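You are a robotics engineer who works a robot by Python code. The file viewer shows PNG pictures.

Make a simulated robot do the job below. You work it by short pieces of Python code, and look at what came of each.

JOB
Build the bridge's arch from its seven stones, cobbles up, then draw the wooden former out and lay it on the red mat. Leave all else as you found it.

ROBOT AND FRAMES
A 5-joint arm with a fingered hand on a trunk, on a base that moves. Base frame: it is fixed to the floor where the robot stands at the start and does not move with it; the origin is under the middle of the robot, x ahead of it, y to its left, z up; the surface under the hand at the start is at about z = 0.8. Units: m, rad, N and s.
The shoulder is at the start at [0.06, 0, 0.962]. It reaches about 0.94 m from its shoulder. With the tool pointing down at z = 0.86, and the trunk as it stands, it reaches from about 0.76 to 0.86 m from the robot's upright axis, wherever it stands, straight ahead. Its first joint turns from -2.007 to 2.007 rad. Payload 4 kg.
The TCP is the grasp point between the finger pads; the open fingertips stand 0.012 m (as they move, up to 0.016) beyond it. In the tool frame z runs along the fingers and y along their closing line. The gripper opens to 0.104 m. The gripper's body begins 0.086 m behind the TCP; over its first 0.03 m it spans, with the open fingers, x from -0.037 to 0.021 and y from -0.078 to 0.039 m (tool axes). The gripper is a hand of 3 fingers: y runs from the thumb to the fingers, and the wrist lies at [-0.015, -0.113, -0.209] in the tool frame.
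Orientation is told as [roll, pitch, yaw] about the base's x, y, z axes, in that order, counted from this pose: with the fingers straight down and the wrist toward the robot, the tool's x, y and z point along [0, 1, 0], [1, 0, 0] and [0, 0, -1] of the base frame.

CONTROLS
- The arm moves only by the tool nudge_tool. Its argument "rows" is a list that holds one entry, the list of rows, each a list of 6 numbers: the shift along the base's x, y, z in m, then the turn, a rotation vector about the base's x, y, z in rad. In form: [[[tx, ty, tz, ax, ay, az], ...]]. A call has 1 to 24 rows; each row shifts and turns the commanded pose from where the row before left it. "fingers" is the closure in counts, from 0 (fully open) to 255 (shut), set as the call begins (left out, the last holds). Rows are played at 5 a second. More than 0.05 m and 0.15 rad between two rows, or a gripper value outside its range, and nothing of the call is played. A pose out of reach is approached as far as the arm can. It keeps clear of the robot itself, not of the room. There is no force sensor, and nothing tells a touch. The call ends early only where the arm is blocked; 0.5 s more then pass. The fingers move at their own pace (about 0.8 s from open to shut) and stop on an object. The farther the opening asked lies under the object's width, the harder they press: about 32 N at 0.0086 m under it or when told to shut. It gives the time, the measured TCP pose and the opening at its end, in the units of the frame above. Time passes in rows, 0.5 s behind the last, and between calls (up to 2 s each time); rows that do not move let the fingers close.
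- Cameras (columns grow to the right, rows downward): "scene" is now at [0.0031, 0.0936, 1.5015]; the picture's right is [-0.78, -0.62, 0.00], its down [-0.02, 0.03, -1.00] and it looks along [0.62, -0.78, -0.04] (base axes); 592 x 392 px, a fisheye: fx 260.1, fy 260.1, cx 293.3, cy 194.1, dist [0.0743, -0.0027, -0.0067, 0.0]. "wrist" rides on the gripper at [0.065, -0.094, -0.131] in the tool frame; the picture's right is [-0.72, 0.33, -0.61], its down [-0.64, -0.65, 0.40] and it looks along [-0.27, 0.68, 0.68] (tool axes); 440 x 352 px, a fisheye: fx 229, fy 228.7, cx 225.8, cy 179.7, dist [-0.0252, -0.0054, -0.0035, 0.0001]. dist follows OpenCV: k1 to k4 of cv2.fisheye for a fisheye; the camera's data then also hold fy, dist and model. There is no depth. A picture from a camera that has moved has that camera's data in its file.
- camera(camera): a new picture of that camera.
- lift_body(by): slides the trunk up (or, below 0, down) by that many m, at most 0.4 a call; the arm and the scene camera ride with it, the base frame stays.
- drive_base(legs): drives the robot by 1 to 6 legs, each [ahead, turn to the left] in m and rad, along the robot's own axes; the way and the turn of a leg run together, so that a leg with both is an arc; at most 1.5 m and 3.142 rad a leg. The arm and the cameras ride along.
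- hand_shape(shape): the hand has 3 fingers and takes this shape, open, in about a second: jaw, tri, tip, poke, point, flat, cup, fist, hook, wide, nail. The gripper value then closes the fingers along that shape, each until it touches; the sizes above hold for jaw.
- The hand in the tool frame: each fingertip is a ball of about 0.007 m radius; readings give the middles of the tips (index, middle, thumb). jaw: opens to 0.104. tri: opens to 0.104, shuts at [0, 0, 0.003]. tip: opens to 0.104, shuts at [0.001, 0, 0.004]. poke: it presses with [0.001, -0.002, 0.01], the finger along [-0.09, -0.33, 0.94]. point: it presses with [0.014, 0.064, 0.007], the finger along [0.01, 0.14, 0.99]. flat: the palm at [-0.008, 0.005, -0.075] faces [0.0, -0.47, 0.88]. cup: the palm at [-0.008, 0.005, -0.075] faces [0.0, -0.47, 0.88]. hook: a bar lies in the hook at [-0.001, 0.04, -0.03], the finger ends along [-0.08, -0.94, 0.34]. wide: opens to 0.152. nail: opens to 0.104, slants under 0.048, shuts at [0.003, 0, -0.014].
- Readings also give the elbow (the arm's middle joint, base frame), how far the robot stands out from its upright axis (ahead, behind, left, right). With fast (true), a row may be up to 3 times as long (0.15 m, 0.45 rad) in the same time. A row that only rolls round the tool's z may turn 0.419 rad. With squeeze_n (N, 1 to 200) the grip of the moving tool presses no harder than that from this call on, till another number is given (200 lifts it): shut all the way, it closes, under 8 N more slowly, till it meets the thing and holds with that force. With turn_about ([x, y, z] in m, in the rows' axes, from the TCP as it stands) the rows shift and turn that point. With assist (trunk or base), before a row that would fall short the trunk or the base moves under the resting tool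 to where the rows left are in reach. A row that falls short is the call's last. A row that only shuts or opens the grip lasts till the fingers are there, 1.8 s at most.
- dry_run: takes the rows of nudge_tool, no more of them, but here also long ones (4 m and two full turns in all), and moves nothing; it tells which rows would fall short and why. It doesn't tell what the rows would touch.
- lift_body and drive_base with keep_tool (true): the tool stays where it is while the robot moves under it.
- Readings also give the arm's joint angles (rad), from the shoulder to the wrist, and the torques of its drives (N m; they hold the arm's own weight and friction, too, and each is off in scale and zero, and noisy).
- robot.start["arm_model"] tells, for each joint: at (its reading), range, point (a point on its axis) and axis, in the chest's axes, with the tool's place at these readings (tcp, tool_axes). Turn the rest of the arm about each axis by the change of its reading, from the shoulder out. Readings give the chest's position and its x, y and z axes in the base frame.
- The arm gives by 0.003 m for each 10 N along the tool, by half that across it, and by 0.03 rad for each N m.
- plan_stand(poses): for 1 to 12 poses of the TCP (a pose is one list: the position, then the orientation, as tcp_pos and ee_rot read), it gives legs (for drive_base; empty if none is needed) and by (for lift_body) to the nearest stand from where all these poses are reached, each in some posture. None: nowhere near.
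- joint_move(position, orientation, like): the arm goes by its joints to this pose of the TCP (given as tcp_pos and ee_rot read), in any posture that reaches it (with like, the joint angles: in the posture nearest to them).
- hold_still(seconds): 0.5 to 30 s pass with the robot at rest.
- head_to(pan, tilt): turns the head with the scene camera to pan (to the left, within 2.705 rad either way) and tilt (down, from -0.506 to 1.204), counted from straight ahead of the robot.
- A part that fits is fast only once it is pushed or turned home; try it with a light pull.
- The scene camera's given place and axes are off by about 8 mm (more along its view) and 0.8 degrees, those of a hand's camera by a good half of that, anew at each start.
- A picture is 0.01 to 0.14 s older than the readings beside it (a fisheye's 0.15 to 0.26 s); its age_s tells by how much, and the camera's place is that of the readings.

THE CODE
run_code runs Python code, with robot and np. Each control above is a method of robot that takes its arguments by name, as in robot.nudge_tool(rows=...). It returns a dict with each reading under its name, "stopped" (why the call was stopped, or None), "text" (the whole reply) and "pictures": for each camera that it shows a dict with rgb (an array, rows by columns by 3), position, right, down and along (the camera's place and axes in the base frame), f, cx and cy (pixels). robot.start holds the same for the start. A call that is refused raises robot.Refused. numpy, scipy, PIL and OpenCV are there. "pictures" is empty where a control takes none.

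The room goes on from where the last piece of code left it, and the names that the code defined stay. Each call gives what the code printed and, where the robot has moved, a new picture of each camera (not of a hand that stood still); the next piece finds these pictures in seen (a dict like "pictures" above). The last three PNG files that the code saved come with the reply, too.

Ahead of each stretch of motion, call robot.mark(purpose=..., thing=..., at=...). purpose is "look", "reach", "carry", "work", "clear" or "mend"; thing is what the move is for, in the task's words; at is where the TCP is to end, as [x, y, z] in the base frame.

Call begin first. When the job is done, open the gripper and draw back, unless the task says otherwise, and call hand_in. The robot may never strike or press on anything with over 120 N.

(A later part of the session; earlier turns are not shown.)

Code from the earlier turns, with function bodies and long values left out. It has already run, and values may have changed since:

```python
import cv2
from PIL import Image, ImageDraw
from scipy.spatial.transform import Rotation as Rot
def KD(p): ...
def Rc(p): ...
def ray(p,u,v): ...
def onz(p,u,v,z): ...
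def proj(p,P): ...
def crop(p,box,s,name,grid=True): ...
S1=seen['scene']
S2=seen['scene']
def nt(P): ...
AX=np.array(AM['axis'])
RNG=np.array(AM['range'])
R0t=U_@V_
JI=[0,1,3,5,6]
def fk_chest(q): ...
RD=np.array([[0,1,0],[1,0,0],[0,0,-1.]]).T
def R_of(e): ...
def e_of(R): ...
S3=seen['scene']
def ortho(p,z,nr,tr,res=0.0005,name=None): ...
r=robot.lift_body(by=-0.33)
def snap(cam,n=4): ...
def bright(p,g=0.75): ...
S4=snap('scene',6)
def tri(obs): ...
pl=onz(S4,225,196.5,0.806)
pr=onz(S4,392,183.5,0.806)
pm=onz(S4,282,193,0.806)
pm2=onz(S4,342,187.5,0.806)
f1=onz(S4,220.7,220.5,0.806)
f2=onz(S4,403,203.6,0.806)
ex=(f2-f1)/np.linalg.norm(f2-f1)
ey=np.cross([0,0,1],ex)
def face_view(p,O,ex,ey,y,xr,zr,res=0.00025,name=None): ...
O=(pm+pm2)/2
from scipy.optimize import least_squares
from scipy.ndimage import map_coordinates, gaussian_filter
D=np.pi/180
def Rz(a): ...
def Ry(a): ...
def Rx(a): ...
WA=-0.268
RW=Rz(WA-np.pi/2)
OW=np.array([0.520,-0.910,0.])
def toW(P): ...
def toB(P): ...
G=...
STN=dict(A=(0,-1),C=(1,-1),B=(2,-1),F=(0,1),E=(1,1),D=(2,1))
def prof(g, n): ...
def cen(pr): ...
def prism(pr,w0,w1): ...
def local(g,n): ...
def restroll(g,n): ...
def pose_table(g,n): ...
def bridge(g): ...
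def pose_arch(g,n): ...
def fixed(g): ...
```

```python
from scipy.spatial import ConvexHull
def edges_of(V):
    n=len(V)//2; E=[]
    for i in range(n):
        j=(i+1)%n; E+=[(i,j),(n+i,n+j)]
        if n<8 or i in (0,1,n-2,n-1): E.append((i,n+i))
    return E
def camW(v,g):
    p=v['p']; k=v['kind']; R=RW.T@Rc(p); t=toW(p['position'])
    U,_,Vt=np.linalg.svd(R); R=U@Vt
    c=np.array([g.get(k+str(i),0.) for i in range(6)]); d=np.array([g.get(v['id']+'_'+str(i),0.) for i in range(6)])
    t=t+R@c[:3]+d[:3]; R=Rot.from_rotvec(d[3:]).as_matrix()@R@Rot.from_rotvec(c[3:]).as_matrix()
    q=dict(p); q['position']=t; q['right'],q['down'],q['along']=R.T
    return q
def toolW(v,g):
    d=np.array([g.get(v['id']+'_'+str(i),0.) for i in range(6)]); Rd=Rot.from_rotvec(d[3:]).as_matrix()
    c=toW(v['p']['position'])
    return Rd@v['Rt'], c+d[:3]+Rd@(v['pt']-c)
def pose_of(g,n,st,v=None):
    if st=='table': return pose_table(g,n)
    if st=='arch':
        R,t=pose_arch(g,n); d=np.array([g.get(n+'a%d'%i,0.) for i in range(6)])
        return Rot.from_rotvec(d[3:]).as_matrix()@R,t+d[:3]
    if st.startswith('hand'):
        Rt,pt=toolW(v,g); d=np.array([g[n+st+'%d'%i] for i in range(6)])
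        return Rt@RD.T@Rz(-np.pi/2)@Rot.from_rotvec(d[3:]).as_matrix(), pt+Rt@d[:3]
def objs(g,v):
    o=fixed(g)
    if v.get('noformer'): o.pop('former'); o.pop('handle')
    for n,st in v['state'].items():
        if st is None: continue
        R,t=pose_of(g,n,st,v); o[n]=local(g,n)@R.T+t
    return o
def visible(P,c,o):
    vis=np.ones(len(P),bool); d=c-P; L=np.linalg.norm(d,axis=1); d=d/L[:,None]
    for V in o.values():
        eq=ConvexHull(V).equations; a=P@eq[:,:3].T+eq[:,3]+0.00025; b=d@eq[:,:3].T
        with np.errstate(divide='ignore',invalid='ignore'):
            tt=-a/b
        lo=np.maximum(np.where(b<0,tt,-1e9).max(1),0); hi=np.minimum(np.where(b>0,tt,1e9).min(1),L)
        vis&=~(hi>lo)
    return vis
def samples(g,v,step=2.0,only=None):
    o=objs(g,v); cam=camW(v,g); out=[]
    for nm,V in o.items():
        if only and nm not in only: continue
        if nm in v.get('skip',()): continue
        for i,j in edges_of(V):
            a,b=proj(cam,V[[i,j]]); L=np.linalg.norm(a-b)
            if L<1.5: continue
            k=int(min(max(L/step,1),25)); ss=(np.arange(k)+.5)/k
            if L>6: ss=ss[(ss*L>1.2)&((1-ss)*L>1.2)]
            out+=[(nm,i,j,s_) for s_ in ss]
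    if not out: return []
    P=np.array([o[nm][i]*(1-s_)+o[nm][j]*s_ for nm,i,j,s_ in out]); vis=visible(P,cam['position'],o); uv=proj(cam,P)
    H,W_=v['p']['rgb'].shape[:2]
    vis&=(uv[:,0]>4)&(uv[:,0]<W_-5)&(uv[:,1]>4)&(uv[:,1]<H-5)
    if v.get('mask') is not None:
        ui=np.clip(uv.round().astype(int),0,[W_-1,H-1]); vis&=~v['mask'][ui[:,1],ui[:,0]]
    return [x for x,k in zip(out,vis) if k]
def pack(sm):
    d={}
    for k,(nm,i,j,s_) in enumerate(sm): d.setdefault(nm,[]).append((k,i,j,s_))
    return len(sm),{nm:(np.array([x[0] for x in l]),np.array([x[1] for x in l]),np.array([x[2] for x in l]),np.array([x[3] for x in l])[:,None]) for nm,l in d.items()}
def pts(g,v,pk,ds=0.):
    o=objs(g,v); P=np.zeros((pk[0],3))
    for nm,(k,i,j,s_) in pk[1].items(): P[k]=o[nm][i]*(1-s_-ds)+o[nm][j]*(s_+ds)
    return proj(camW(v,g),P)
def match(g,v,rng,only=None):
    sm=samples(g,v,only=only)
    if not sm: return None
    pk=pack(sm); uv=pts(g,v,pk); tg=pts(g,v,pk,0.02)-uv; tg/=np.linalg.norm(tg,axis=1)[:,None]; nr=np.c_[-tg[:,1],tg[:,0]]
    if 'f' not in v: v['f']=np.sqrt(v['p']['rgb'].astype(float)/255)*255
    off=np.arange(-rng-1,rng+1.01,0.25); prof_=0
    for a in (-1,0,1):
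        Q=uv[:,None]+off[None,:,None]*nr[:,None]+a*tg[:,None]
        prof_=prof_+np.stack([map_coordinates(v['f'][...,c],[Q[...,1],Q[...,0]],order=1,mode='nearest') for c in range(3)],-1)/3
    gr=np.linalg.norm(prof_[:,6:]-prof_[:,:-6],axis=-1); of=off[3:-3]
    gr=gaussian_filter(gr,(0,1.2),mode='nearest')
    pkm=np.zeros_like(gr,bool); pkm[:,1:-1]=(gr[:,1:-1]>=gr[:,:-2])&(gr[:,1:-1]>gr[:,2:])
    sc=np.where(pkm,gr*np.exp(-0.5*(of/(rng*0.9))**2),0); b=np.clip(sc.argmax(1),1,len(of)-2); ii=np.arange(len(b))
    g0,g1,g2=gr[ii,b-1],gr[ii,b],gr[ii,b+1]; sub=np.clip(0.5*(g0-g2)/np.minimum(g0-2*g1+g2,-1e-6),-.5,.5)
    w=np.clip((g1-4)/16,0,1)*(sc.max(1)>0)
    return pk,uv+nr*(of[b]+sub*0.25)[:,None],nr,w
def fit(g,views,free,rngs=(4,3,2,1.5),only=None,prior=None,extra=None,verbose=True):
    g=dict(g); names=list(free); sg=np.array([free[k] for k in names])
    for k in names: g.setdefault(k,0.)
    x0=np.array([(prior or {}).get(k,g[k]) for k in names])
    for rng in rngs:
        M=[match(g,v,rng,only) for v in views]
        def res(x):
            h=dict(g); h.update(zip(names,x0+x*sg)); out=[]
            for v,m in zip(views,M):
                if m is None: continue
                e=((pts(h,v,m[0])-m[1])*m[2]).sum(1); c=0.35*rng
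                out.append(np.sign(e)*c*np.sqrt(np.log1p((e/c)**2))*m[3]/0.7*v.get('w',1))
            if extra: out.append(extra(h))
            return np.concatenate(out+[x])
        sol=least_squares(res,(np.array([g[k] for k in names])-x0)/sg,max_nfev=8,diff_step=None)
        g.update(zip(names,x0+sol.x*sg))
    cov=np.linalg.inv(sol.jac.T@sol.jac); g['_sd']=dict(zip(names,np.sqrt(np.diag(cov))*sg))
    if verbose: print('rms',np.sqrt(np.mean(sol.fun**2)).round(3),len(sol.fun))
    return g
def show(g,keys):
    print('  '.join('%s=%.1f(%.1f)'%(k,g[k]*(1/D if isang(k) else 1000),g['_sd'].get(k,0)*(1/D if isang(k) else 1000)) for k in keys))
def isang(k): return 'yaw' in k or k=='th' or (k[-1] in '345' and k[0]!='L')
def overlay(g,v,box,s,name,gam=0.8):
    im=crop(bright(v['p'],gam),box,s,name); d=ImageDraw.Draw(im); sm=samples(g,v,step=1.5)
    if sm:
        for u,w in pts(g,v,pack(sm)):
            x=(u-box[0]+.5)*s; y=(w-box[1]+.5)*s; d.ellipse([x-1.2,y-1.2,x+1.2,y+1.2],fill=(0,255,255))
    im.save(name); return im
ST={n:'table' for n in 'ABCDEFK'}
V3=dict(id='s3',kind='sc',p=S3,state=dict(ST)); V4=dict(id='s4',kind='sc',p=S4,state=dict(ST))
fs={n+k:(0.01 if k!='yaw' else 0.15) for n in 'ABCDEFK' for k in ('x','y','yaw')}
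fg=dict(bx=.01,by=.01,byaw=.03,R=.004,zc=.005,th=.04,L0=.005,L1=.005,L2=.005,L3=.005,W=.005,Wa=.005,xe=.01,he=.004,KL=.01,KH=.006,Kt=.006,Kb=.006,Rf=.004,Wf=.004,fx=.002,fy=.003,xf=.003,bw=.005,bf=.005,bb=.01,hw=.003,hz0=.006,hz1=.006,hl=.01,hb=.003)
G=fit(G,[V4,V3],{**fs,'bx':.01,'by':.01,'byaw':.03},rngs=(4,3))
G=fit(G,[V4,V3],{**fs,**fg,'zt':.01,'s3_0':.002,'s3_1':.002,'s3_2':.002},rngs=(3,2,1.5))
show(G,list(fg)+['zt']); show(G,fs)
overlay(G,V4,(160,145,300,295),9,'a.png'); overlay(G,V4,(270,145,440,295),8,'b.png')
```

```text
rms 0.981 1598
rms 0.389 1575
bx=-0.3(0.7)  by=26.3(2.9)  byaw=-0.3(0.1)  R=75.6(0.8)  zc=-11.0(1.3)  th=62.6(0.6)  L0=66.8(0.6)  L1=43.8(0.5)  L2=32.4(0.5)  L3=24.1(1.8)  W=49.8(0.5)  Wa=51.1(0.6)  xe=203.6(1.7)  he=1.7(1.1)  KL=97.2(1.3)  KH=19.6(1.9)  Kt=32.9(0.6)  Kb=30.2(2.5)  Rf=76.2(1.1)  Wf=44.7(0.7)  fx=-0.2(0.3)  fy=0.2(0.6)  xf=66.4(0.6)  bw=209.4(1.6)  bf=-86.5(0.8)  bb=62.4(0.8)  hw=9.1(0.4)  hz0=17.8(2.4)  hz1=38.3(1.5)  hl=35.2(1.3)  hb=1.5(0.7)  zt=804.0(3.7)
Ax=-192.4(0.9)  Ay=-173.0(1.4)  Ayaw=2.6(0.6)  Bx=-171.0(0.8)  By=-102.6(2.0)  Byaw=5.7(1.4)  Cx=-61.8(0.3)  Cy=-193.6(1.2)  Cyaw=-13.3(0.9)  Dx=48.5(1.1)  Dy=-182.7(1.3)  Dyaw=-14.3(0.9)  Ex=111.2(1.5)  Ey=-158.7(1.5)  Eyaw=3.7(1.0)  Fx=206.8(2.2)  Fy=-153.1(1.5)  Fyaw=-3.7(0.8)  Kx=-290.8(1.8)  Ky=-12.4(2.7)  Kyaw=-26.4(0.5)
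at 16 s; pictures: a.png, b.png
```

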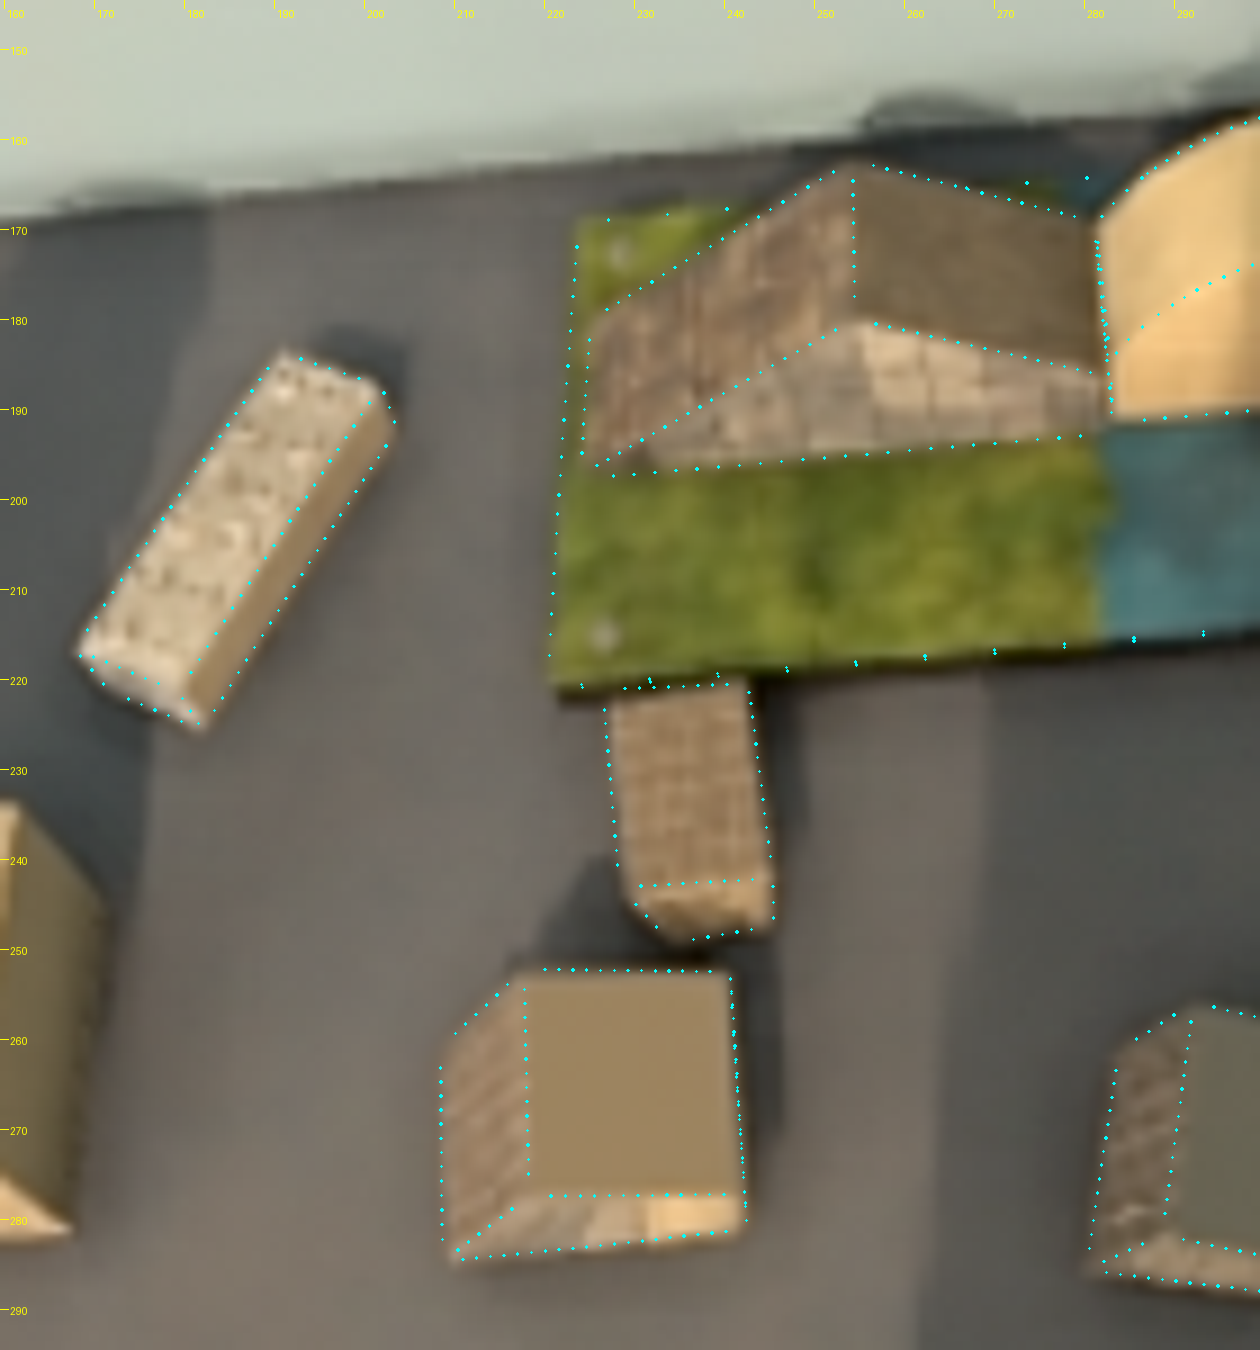

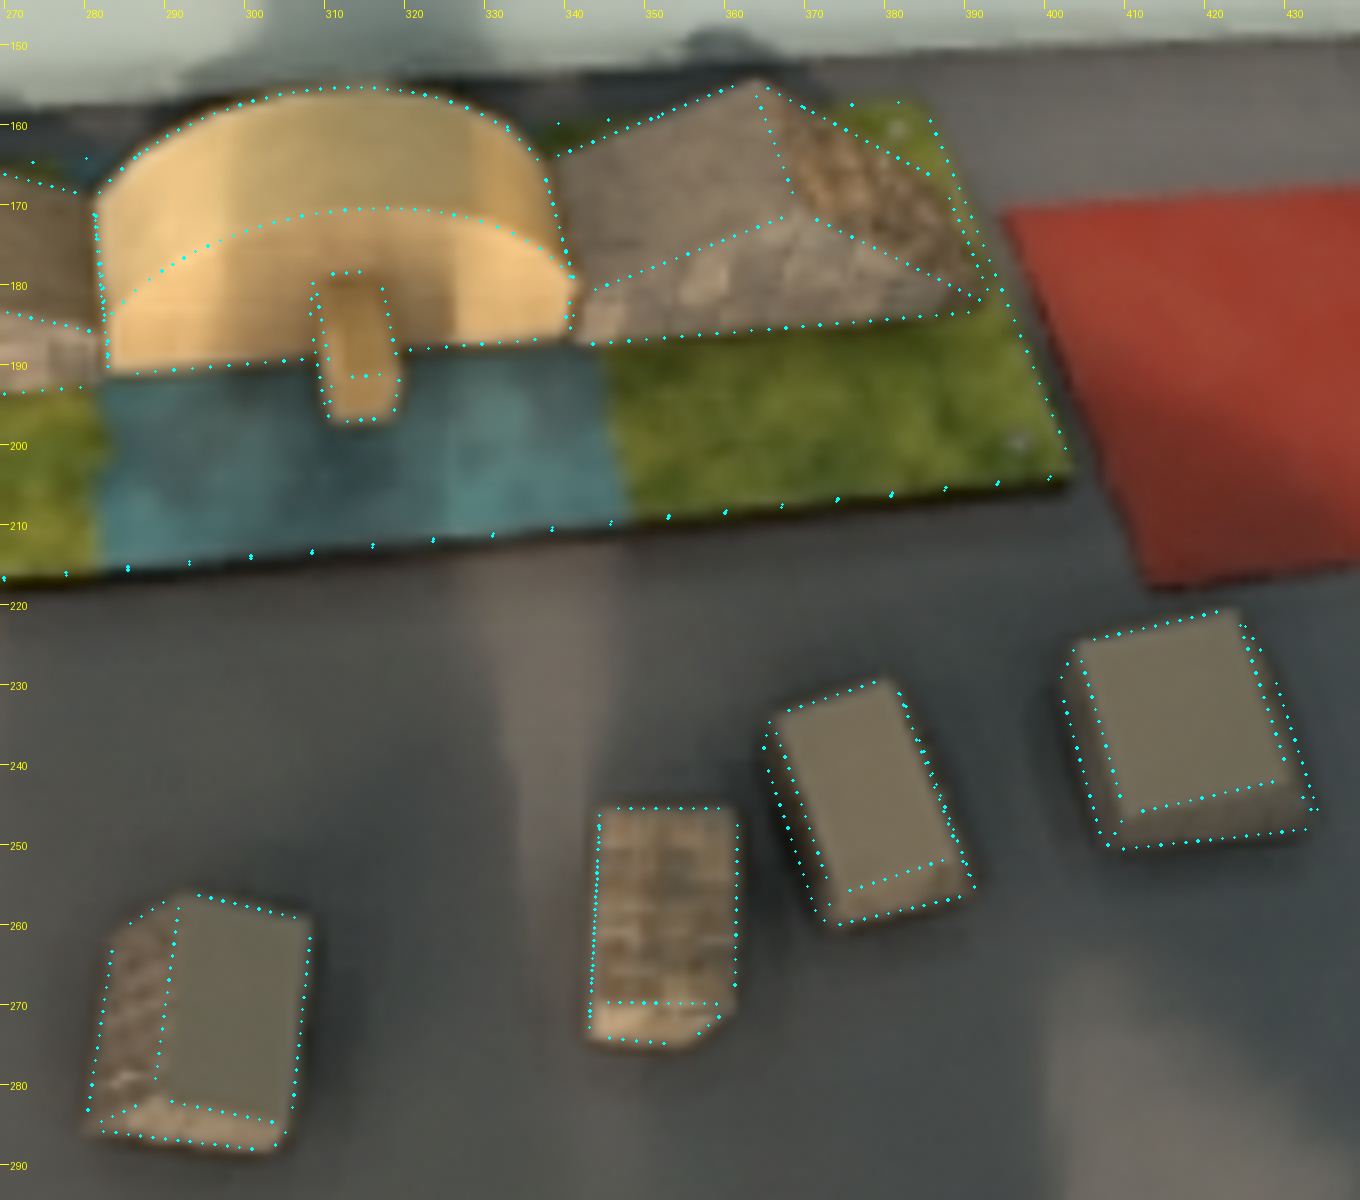

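```python
def state(r):
    global LAST
    LAST=r
    return r
def baseW(r):
    b=r['robot x, y, heading']; P=toW([b[0],b[1],0]); ca=np.array(r['chest axes']); c=toW(r['chest position'])
    return np.array([c[0],c[1],b[2]-(WA-np.pi/2),c[2]])
def tcpW(r): return toW(r['tcp_pos']), RW.T@R_of(r['ee_rot'])
def fkW(q,b):
    p,R=fk_chest(q); Rb=Rz(b[2]); return Rb@p+np.array([b[0],b[1],b[3]]),Rb@R
RT0=Rz(np.pi/2)@RD   # tool down, closing line along +y of the work frame
def Rtool(yaw,phi,pitch=0.): return Rz(yaw)@Ry(-phi)@Rx(pitch)@RT0   # phi>0: wrist leans left
def ang_of(R):
    y=R[:,1]; yaw=np.arctan2(-y[0],y[1]); M=Rz(-yaw)@R@RT0.T
    pitch=np.arctan2(-M[1,2],M[1,1]); phi=-np.arctan2(-M[2,0],M[0,0])
    e=Rot.from_matrix(R@RT0.T).as_euler('ZYX'); return np.array([e[0],-e[1],e[2]])
def ik(p,R,b,q=None,w=(1,1e-3,1)):
    # w: weights of the turn about the tool's x, y, z
    if q is None:
        d=Rz(-b[2])@(p-np.array([b[0],b[1],0]))-[0.06,0,0]; q=np.array([-np.arctan2(d[1],d[0]),0.4,0,1.6,0,0.5,0.])
    q=np.array(q,float)
    def f(x):
        qq=q.copy(); qq[JI]=x; P,Q=fkW(qq,b)
        return np.r_[(P-p)*30,Rot.from_matrix(R.T@Q).as_rotvec()*w]
    lo,hi=RNG[JI,0]+1e-3,RNG[JI,1]-1e-3
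    sol=least_squares(f,np.clip(q[JI],lo+1e-3,hi-1e-3),bounds=(lo,hi),xtol=1e-10,ftol=1e-10); q[JI]=sol.x
    P,Q=fkW(q,b); return q,np.linalg.norm(P-p),Rot.from_matrix(R.T@Q).as_rotvec()
def stand_for(p,R,b):
    # travel along the present heading that makes the full pose reachable
    from scipy.optimize import brentq
    def bb(d): return b+np.array([np.cos(b[2]),np.sin(b[2]),0,0])*d
    a_=R@(R0t.T@AX[6]); az=np.arctan2(a_[1],a_[0]); wr=p+R@np.array([-0.015,-0.113,-0.209])
    M=np.array([[np.cos(b[2]),np.cos(az)],[np.sin(b[2]),np.sin(az)]]); sol=np.linalg.solve(M,wr[:2]-b[:2]); d=sol[0]-0.06
    q,e,rv=ik(p,R,bb(d)); return d,bb(d),q,e,rv
state(r); b=baseW(r); print(b)
for n,phis in dict(A=(13,20),F=(-5,-12),C=(22,30),E=(-12,-18),B=(-5,-12),D=(5,12)).items():
    R,t=pose_table(G,n); R2,t2=pose_arch(G,n); dl=restroll(G,n)
    for ph in phis:
        d,bb_,q,e,rv=stand_for(t,Rtool(G[n+'yaw'],ph*D),b)
        d2,bb2,q2,e2,rv2=stand_for(t2,Rtool(G['byaw'],ph*D+dl),b)
        print(n,ph,'pick x %.3f'%bb_[0],q[JI].round(2),'%.3f'%e,(rv/D).round(1),'| place %d x %.3f'%(ph+dl/D,bb2[0]),q2[JI].round(2),'%.3f'%e2,(rv2/D).round(1))
print('bench',toW(onz(S4,512,273,0.55)),toW(onz(S2,165,132,0.55)),toW(onz(S2,270,119,0.55)),toW(onz(S2,191,177,0)),toW(onz(S2,268,173,0)),'leg',toW(onz(S2,182,213,0)),toW(onz(S4,381,320,0)))
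top=tri([(S3,138,254.5),(S4,102.5,222.5),(S1,249.5,194.5)]); print('applicator top',toW(top))
print('stand',[toW(onz(S4,u,v,0.8)).round(3) for u,v in ((167,281),(129,282),(170.5,245))])
```

```text
[-0.02485242 -0.59906621  0.04479633  0.8367    ]
A 13 pick x -0.361 [-1.28 -0.08  2.19  0.35 -0.37] 0.000 [ 0. -0.  0.] | place -14 x 0.084 [-1.84  0.45  1.43  0.57  0.4 ] 0.000 [-0. -0.  0.]
A 20 pick x -0.435 [-1.14 -0.02  2.15  0.29 -0.54] 0.000 [ 0. -0.  0.] | place -7 x -0.020 [-1.69  0.4   1.48  0.6   0.21] 0.000 [-0. -0.  0.]
F -5 pick x 0.189 [-1.58 -0.12  2.24  0.37  0.14] 0.000 [-0. -0.  0.] | place 22 x -0.309 [-1.05  0.63  1.14  0.63 -0.6 ] 0.000 [ 0. -0.  0.]
F -12 pick x 0.263 [-1.73 -0.11  2.24  0.33  0.34] 0.000 [-0. -0.  0.] | place 15 x -0.202 [-1.18  0.5   1.33  0.62 -0.43] 0.000 [ 0. -0.  0.]
C 22 pick x -0.483 [-0.83  0.19  1.91  0.31 -0.59] 0.000 [ 0. -0.  0.] | place -23 x 0.237 [-1.95  0.44  1.56  0.2   0.99] 0.031 [-9.3 19.2 14.5]
C 30 pick x -0.599 [-0.71  0.39  1.66  0.29 -0.77] 0.000 [ 0. -0.  0.] | place -15 x 0.125 [-1.86  0.44  1.4   0.61  0.43] 0.000 [-0. -0.  0.]
E -12 pick x 0.227 [-1.86 -0.06  2.2   0.33  0.34] 0.000 [-0. -0.  0.] | place 33 x -0.498 [-0.89  1.03  0.43  0.84 -0.83] 0.000 [ 0. -0.  0.]
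E -18 pick x 0.292 [-1.95 -0.04  2.25  0.15  0.71] 0.009 [-4.1  9.3  9.8] | place 27 x -0.411 [-0.97  0.77  0.89  0.71 -0.71] 0.000 [ 0. -0.  0.]
B -5 pick x -0.102 [-1.74  0.1   1.99  0.4   0.14] 0.000 [-0. -0.  0.] | place 12 x -0.278 [-1.23  0.48  1.3   0.69 -0.36] 0.000 [ 0. -0.  0.]
B -12 pick x -0.013 [-1.89  0.15  1.95  0.37  0.34] 0.000 [ 0. -0.  0.] | place 5 x -0.169 [-1.39  0.4   1.4   0.68 -0.17] 0.000 [-0. -0.  0.]
D 5 pick x -0.161 [-1.16 -0.08  2.19  0.38 -0.14] 0.000 [ 0. -0.  0.] | place -12 x 0.174 [-1.81  0.4   1.42  0.63  0.36] 0.000 [-0. -0.  0.]
D 12 pick x -0.251 [-1.01  0.02  2.08  0.36 -0.34] 0.000 [ 0. -0.  0.] | place -5 x 0.070 [-1.66  0.37  1.46  0.66  0.17] 0.000 [-0. -0.  0.]
bench [ 0.69670187 -0.24427059  0.55      ] [ 0.58894614 -0.26866371  0.55      ] [ 0.58173139 -0.93680568  0.55      ] [ 0.73928797 -0.27082596  0.        ] [ 0.6765747  -0.89607195  0.        ] leg [ 0.37511436 -0.24094567  0.        ] [ 0.3591437  -0.22630102  0.        ]
applicator top [-0.35878984 -0.15369144  0.98394352]
stand [array([-0.32 , -0.187,  0.8  ]), array([-0.41 , -0.188,  0.8  ]), array([-0.322, -0.107,  0.8  ])]
at 16 s; pictures: none, as the robot has not moved
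```

```python
R,t=pose_table(G,'A')
d,bb_,q,e,rv=stand_for(t,Rtool(G['Ayaw'],13.5*D),baseW(LAST)); print(d)
robot.mark(purpose="reach", thing="left springer stone", at=toB(t).round(4).tolist())
r=state(robot.drive_base(legs=[[round(float(d),3),0]])); print(r['text']); print(baseW(r))
S5=snap('scene',4)
crop(bright(S5),(170,140,470,320),5,'a.png')
```

```text
-0.3414148660247736
clock: 18.3
tcp_pos: [-0.2562, -0.7363, 0.8286]
ee_rot: [0.007, 0.001, -2.394]
opening: 0.1038
shape: jaw
fingertips: [[0.0058, 0.0574, 0.0034], [-0.0109, 0.0589, 0.0044], [-0.0003, -0.0596, 0.0016]]
joint angles: [0.586, -0.283, 0.0, 2.349, 0.0, 0.429, 0.01]
joint torques: [0.13, -4.94, -0.26, -6.97, 0.08, -0.51, 0.0]
elbow: [0.0541, -0.4226, 1.1756]
trunk travel left (down, up): [-0.35, 0.64]
robot x, y, heading: [0.0257, -0.403, -1.799]
stands out: [0.452, 0.286, 0.326, 0.326]
chest position: [0.0257, -0.402, 0.8367]
chest axes: [[-0.2245, -0.9745, 0.0002], [0.9745, -0.2245, -0.0001], [0.0001, 0.0002, 1.0]]
head pan, tilt: [1.422, 0.949]
[-0.35897333 -0.6111748   0.03979633  0.8367    ]
at 18 s; pictures: scene, wrist, a.png
```

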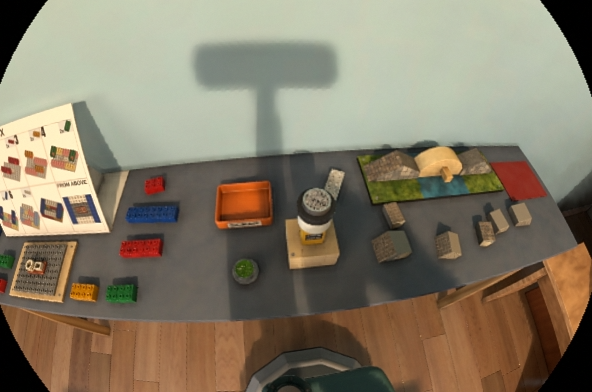

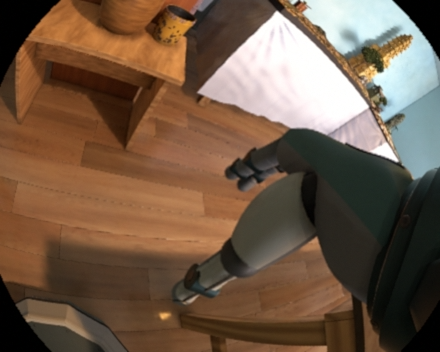

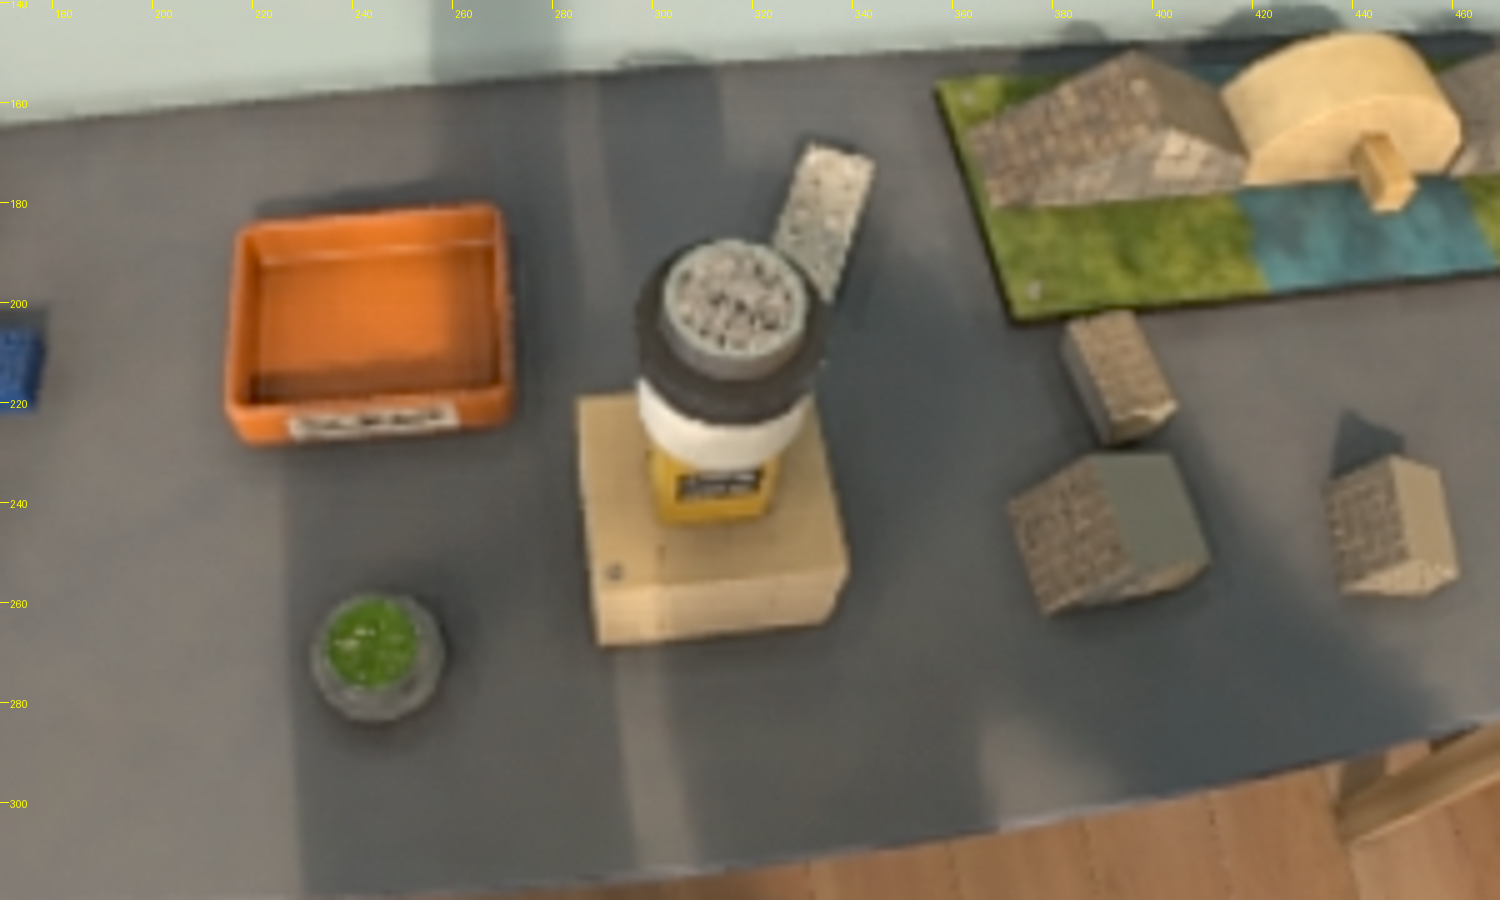

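```python
def polymask(p,polys):
    m=np.zeros(p['rgb'].shape[:2],np.uint8)
    for pl in polys: cv2.fillPoly(m,[np.array(pl,np.int32)],1)
    return m>0
m5=np.zeros((392,592),np.uint8); cv2.circle(m5,(316,205),21,1,-1)
V5=dict(id='s5',kind='sc',p=S5,state=dict(ST),mask=m5>0)
G['hb']=0.005
fc={'sc%d'%i:(0.006 if i<3 else 0.011) for i in range(6)}
def fv(id,t=0.001,a=0.002): return {id+'_%d'%i:(t if i<3 else a) for i in range(6)}
G0=dict(G)
G=fit(G,[V5],fv('s5',0.005,0.005),rngs=(4,3,2)); show(G,fv('s5'))
fg2={k:v for k,v in fg.items() if k!='hb'}
PRI={k:0. for k in list(fc)+list(fv('s3'))+list(fv('s4'))+list(fv('s5'))}; PRI['zt']=0.8
G=fit(G,[V3,V4,V5],{**fs,**fg2,**fc,**fv('s3'),**fv('s4'),**fv('s5'),'zt':.005},rngs=(2,1.5,1.5),prior=PRI)
show(G,list(fg2)+['zt']); show(G,fs); show(G,fc); show(G,fv('s5'))
overlay(G,V5,(310,135,550,275),6,'a.png')
crop(bright(S5),(0,90,200,330),5,'b.png')
```

```text
rms 0.652 644
s5_0=2.4(0.8)  s5_1=2.5(1.1)  s5_2=9.8(1.1)  s5_3=-0.4(0.1)  s5_4=0.4(0.1)  s5_5=0.4(0.1)
rms 0.412 2264
bx=-2.3(3.2)  by=20.4(3.3)  byaw=0.4(0.3)  R=75.1(0.6)  zc=-8.9(1.0)  th=62.8(0.5)  L0=66.4(0.4)  L1=44.0(0.4)  L2=32.1(0.4)  L3=23.8(0.7)  W=50.2(0.3)  Wa=49.4(0.4)  xe=203.2(0.9)  he=-0.3(0.7)  KL=96.3(1.0)  KH=18.5(0.9)  Kt=33.0(0.5)  Kb=31.9(1.1)  Rf=75.3(0.8)  Wf=43.3(0.6)  fx=-0.6(0.4)  fy=0.2(0.4)  xf=66.2(0.4)  bw=208.2(0.9)  bf=-83.9(0.5)  bb=61.4(0.6)  hw=9.1(0.4)  hz0=22.4(1.7)  hz1=39.6(0.9)  hl=36.8(1.0)  zt=798.6(3.9)
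Ax=-192.8(3.1)  Ay=-176.4(3.1)  Ayaw=3.7(0.6)  Bx=-172.2(3.1)  By=-105.7(3.1)  Byaw=6.7(1.1)  Cx=-61.3(3.1)  Cy=-195.4(3.1)  Cyaw=-12.6(0.8)  Dx=49.6(3.1)  Dy=-183.5(3.1)  Dyaw=-13.7(0.9)  Ex=112.6(3.2)  Ey=-158.8(3.2)  Eyaw=4.6(0.9)  Fx=208.1(3.3)  Fy=-152.1(3.3)  Fyaw=-3.3(0.8)  Kx=-292.4(3.2)  Ky=-17.5(3.3)  Kyaw=-26.0(0.5)
sc0=-0.4(3.3)  sc1=-6.8(3.5)  sc2=2.4(3.9)  sc3=-1.1(0.2)  sc4=-0.1(0.2)  sc5=-0.6(0.2)
s5_0=-0.1(0.9)  s5_1=0.3(1.0)  s5_2=0.3(0.9)  s5_3=-0.1(0.1)  s5_4=0.0(0.1)  s5_5=0.0(0.1)
at 18 s; pictures: a.png, b.png
```

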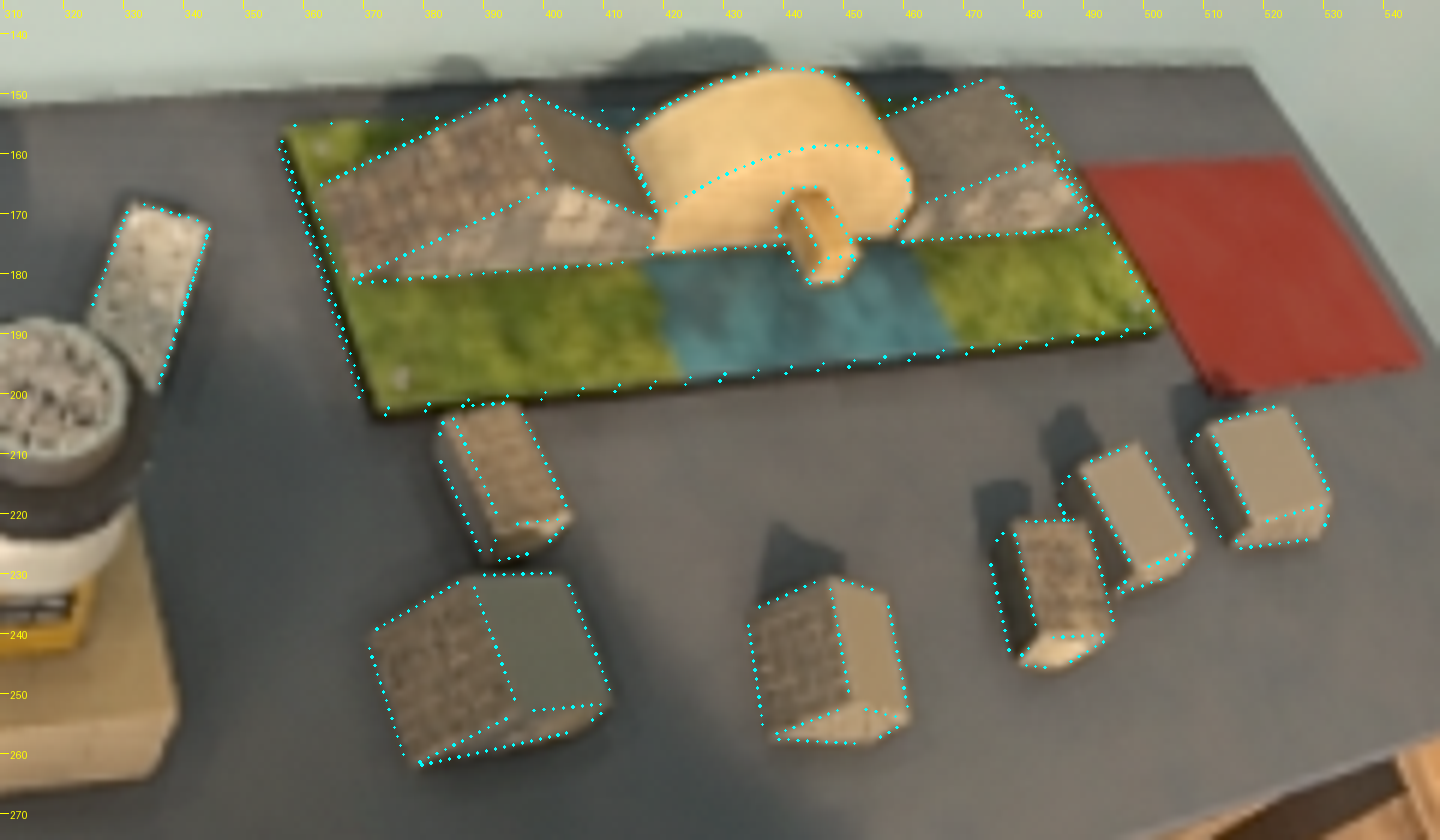

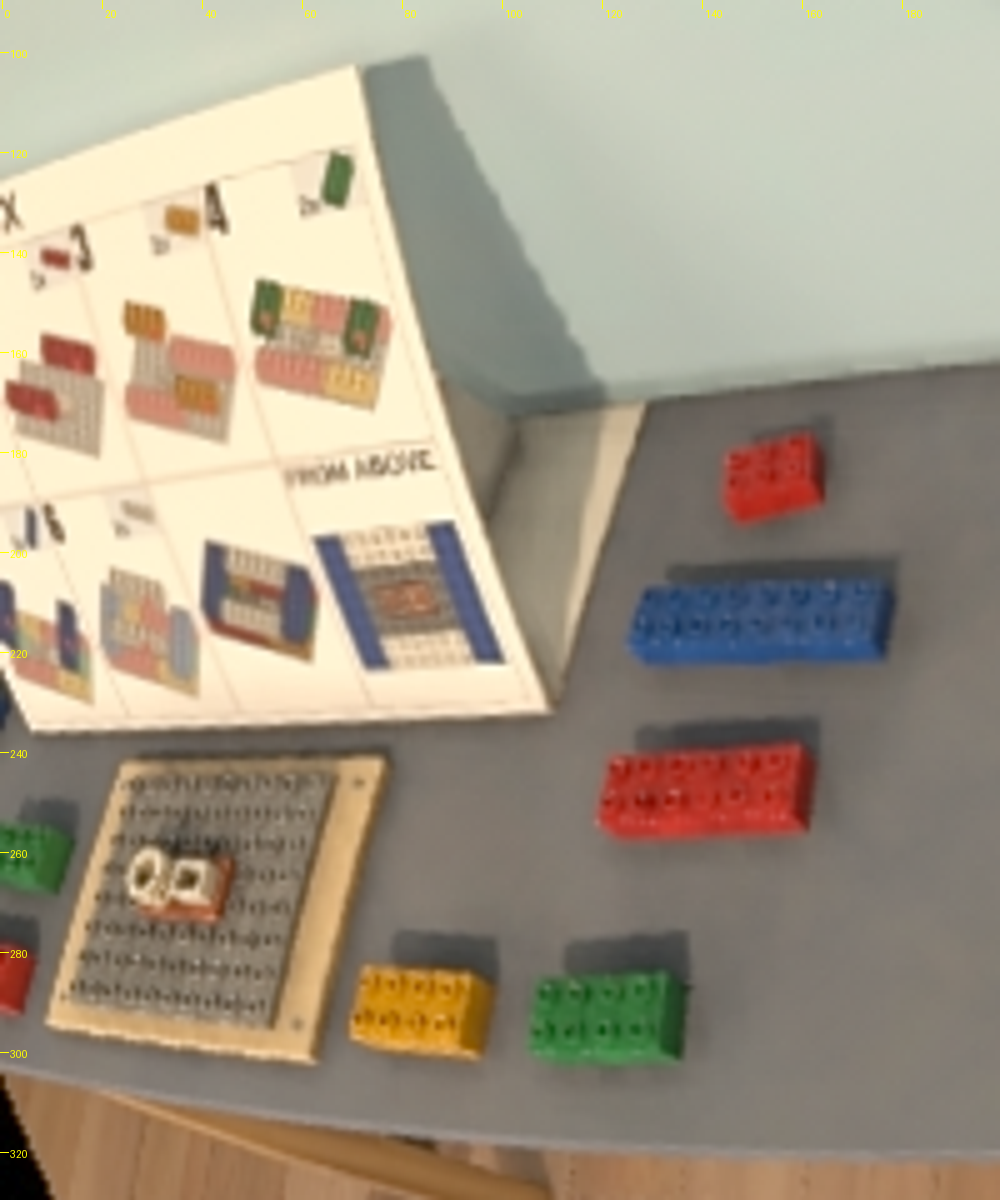

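```python
robot.mark(purpose="look", thing="the seventh stone", at=list(LAST['tcp_pos']))
r=state(robot.head_to(pan=2.6, tilt=0.7))
S6=snap('scene',4)
crop(bright(S6),(0,0,592,392),3,'a.png')
```

```text
at 20 s; pictures: scene, wrist, a.png
```

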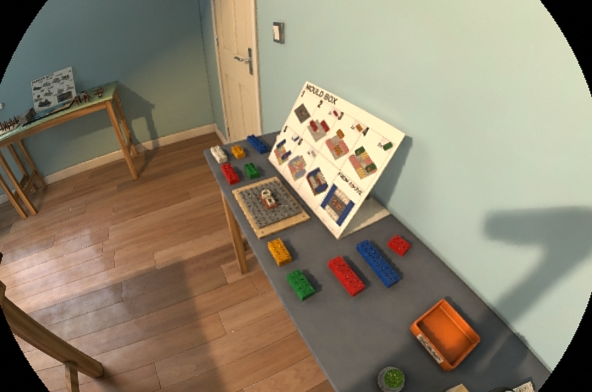

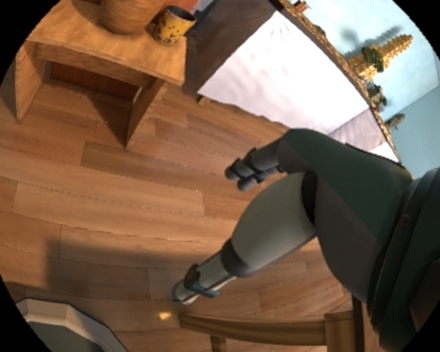

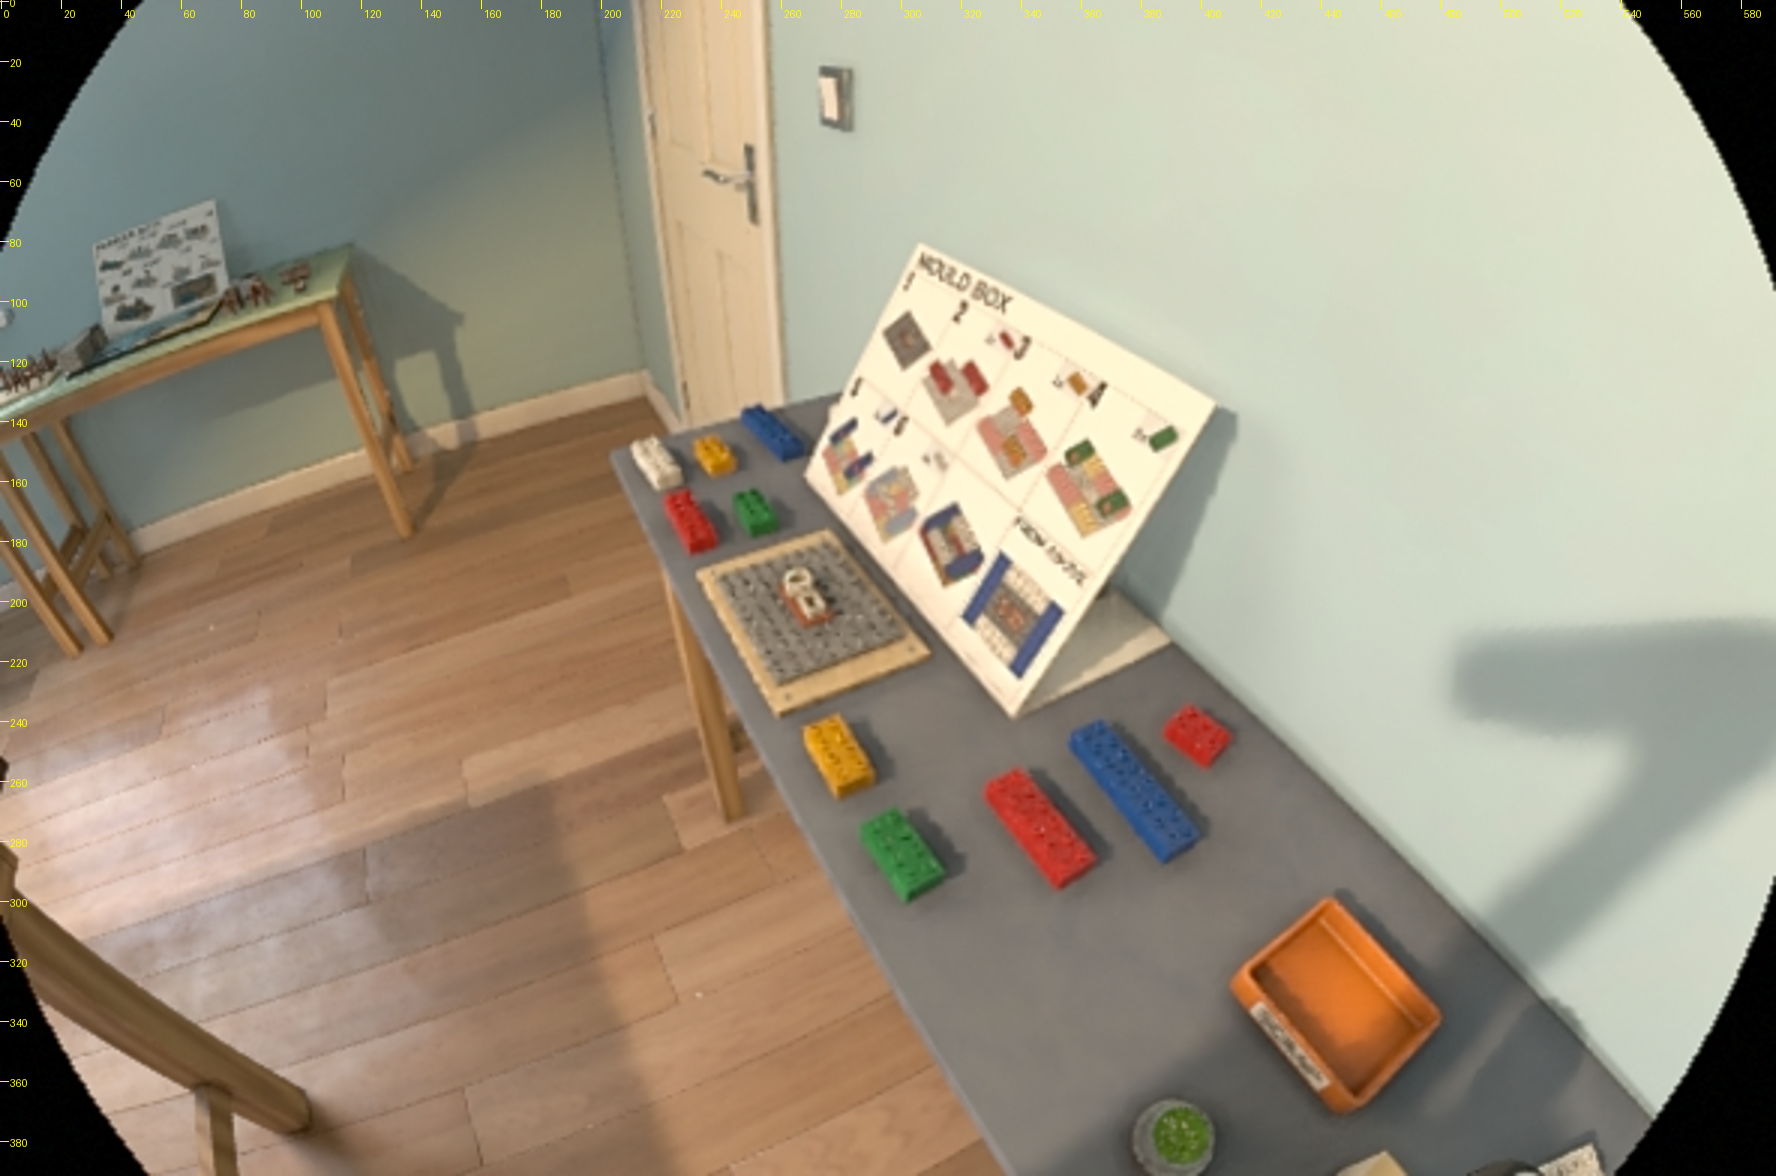

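```python
robot.mark(purpose="look", thing="the seventh stone", at=list(LAST['tcp_pos']))
SW=[]
for i,(pn,tl) in enumerate([(-0.2,0.45),(-1.5,0.4),(-2.7,0.4)]):
    r=state(robot.head_to(pan=pn, tilt=tl)); SW.append(snap('scene',4))
    crop(bright(SW[-1],0.85),(0,0,592,392),3,'abc'[i]+'.png')
```

```text
at 27 s; pictures: scene, wrist, a.png, b.png, c.png
```

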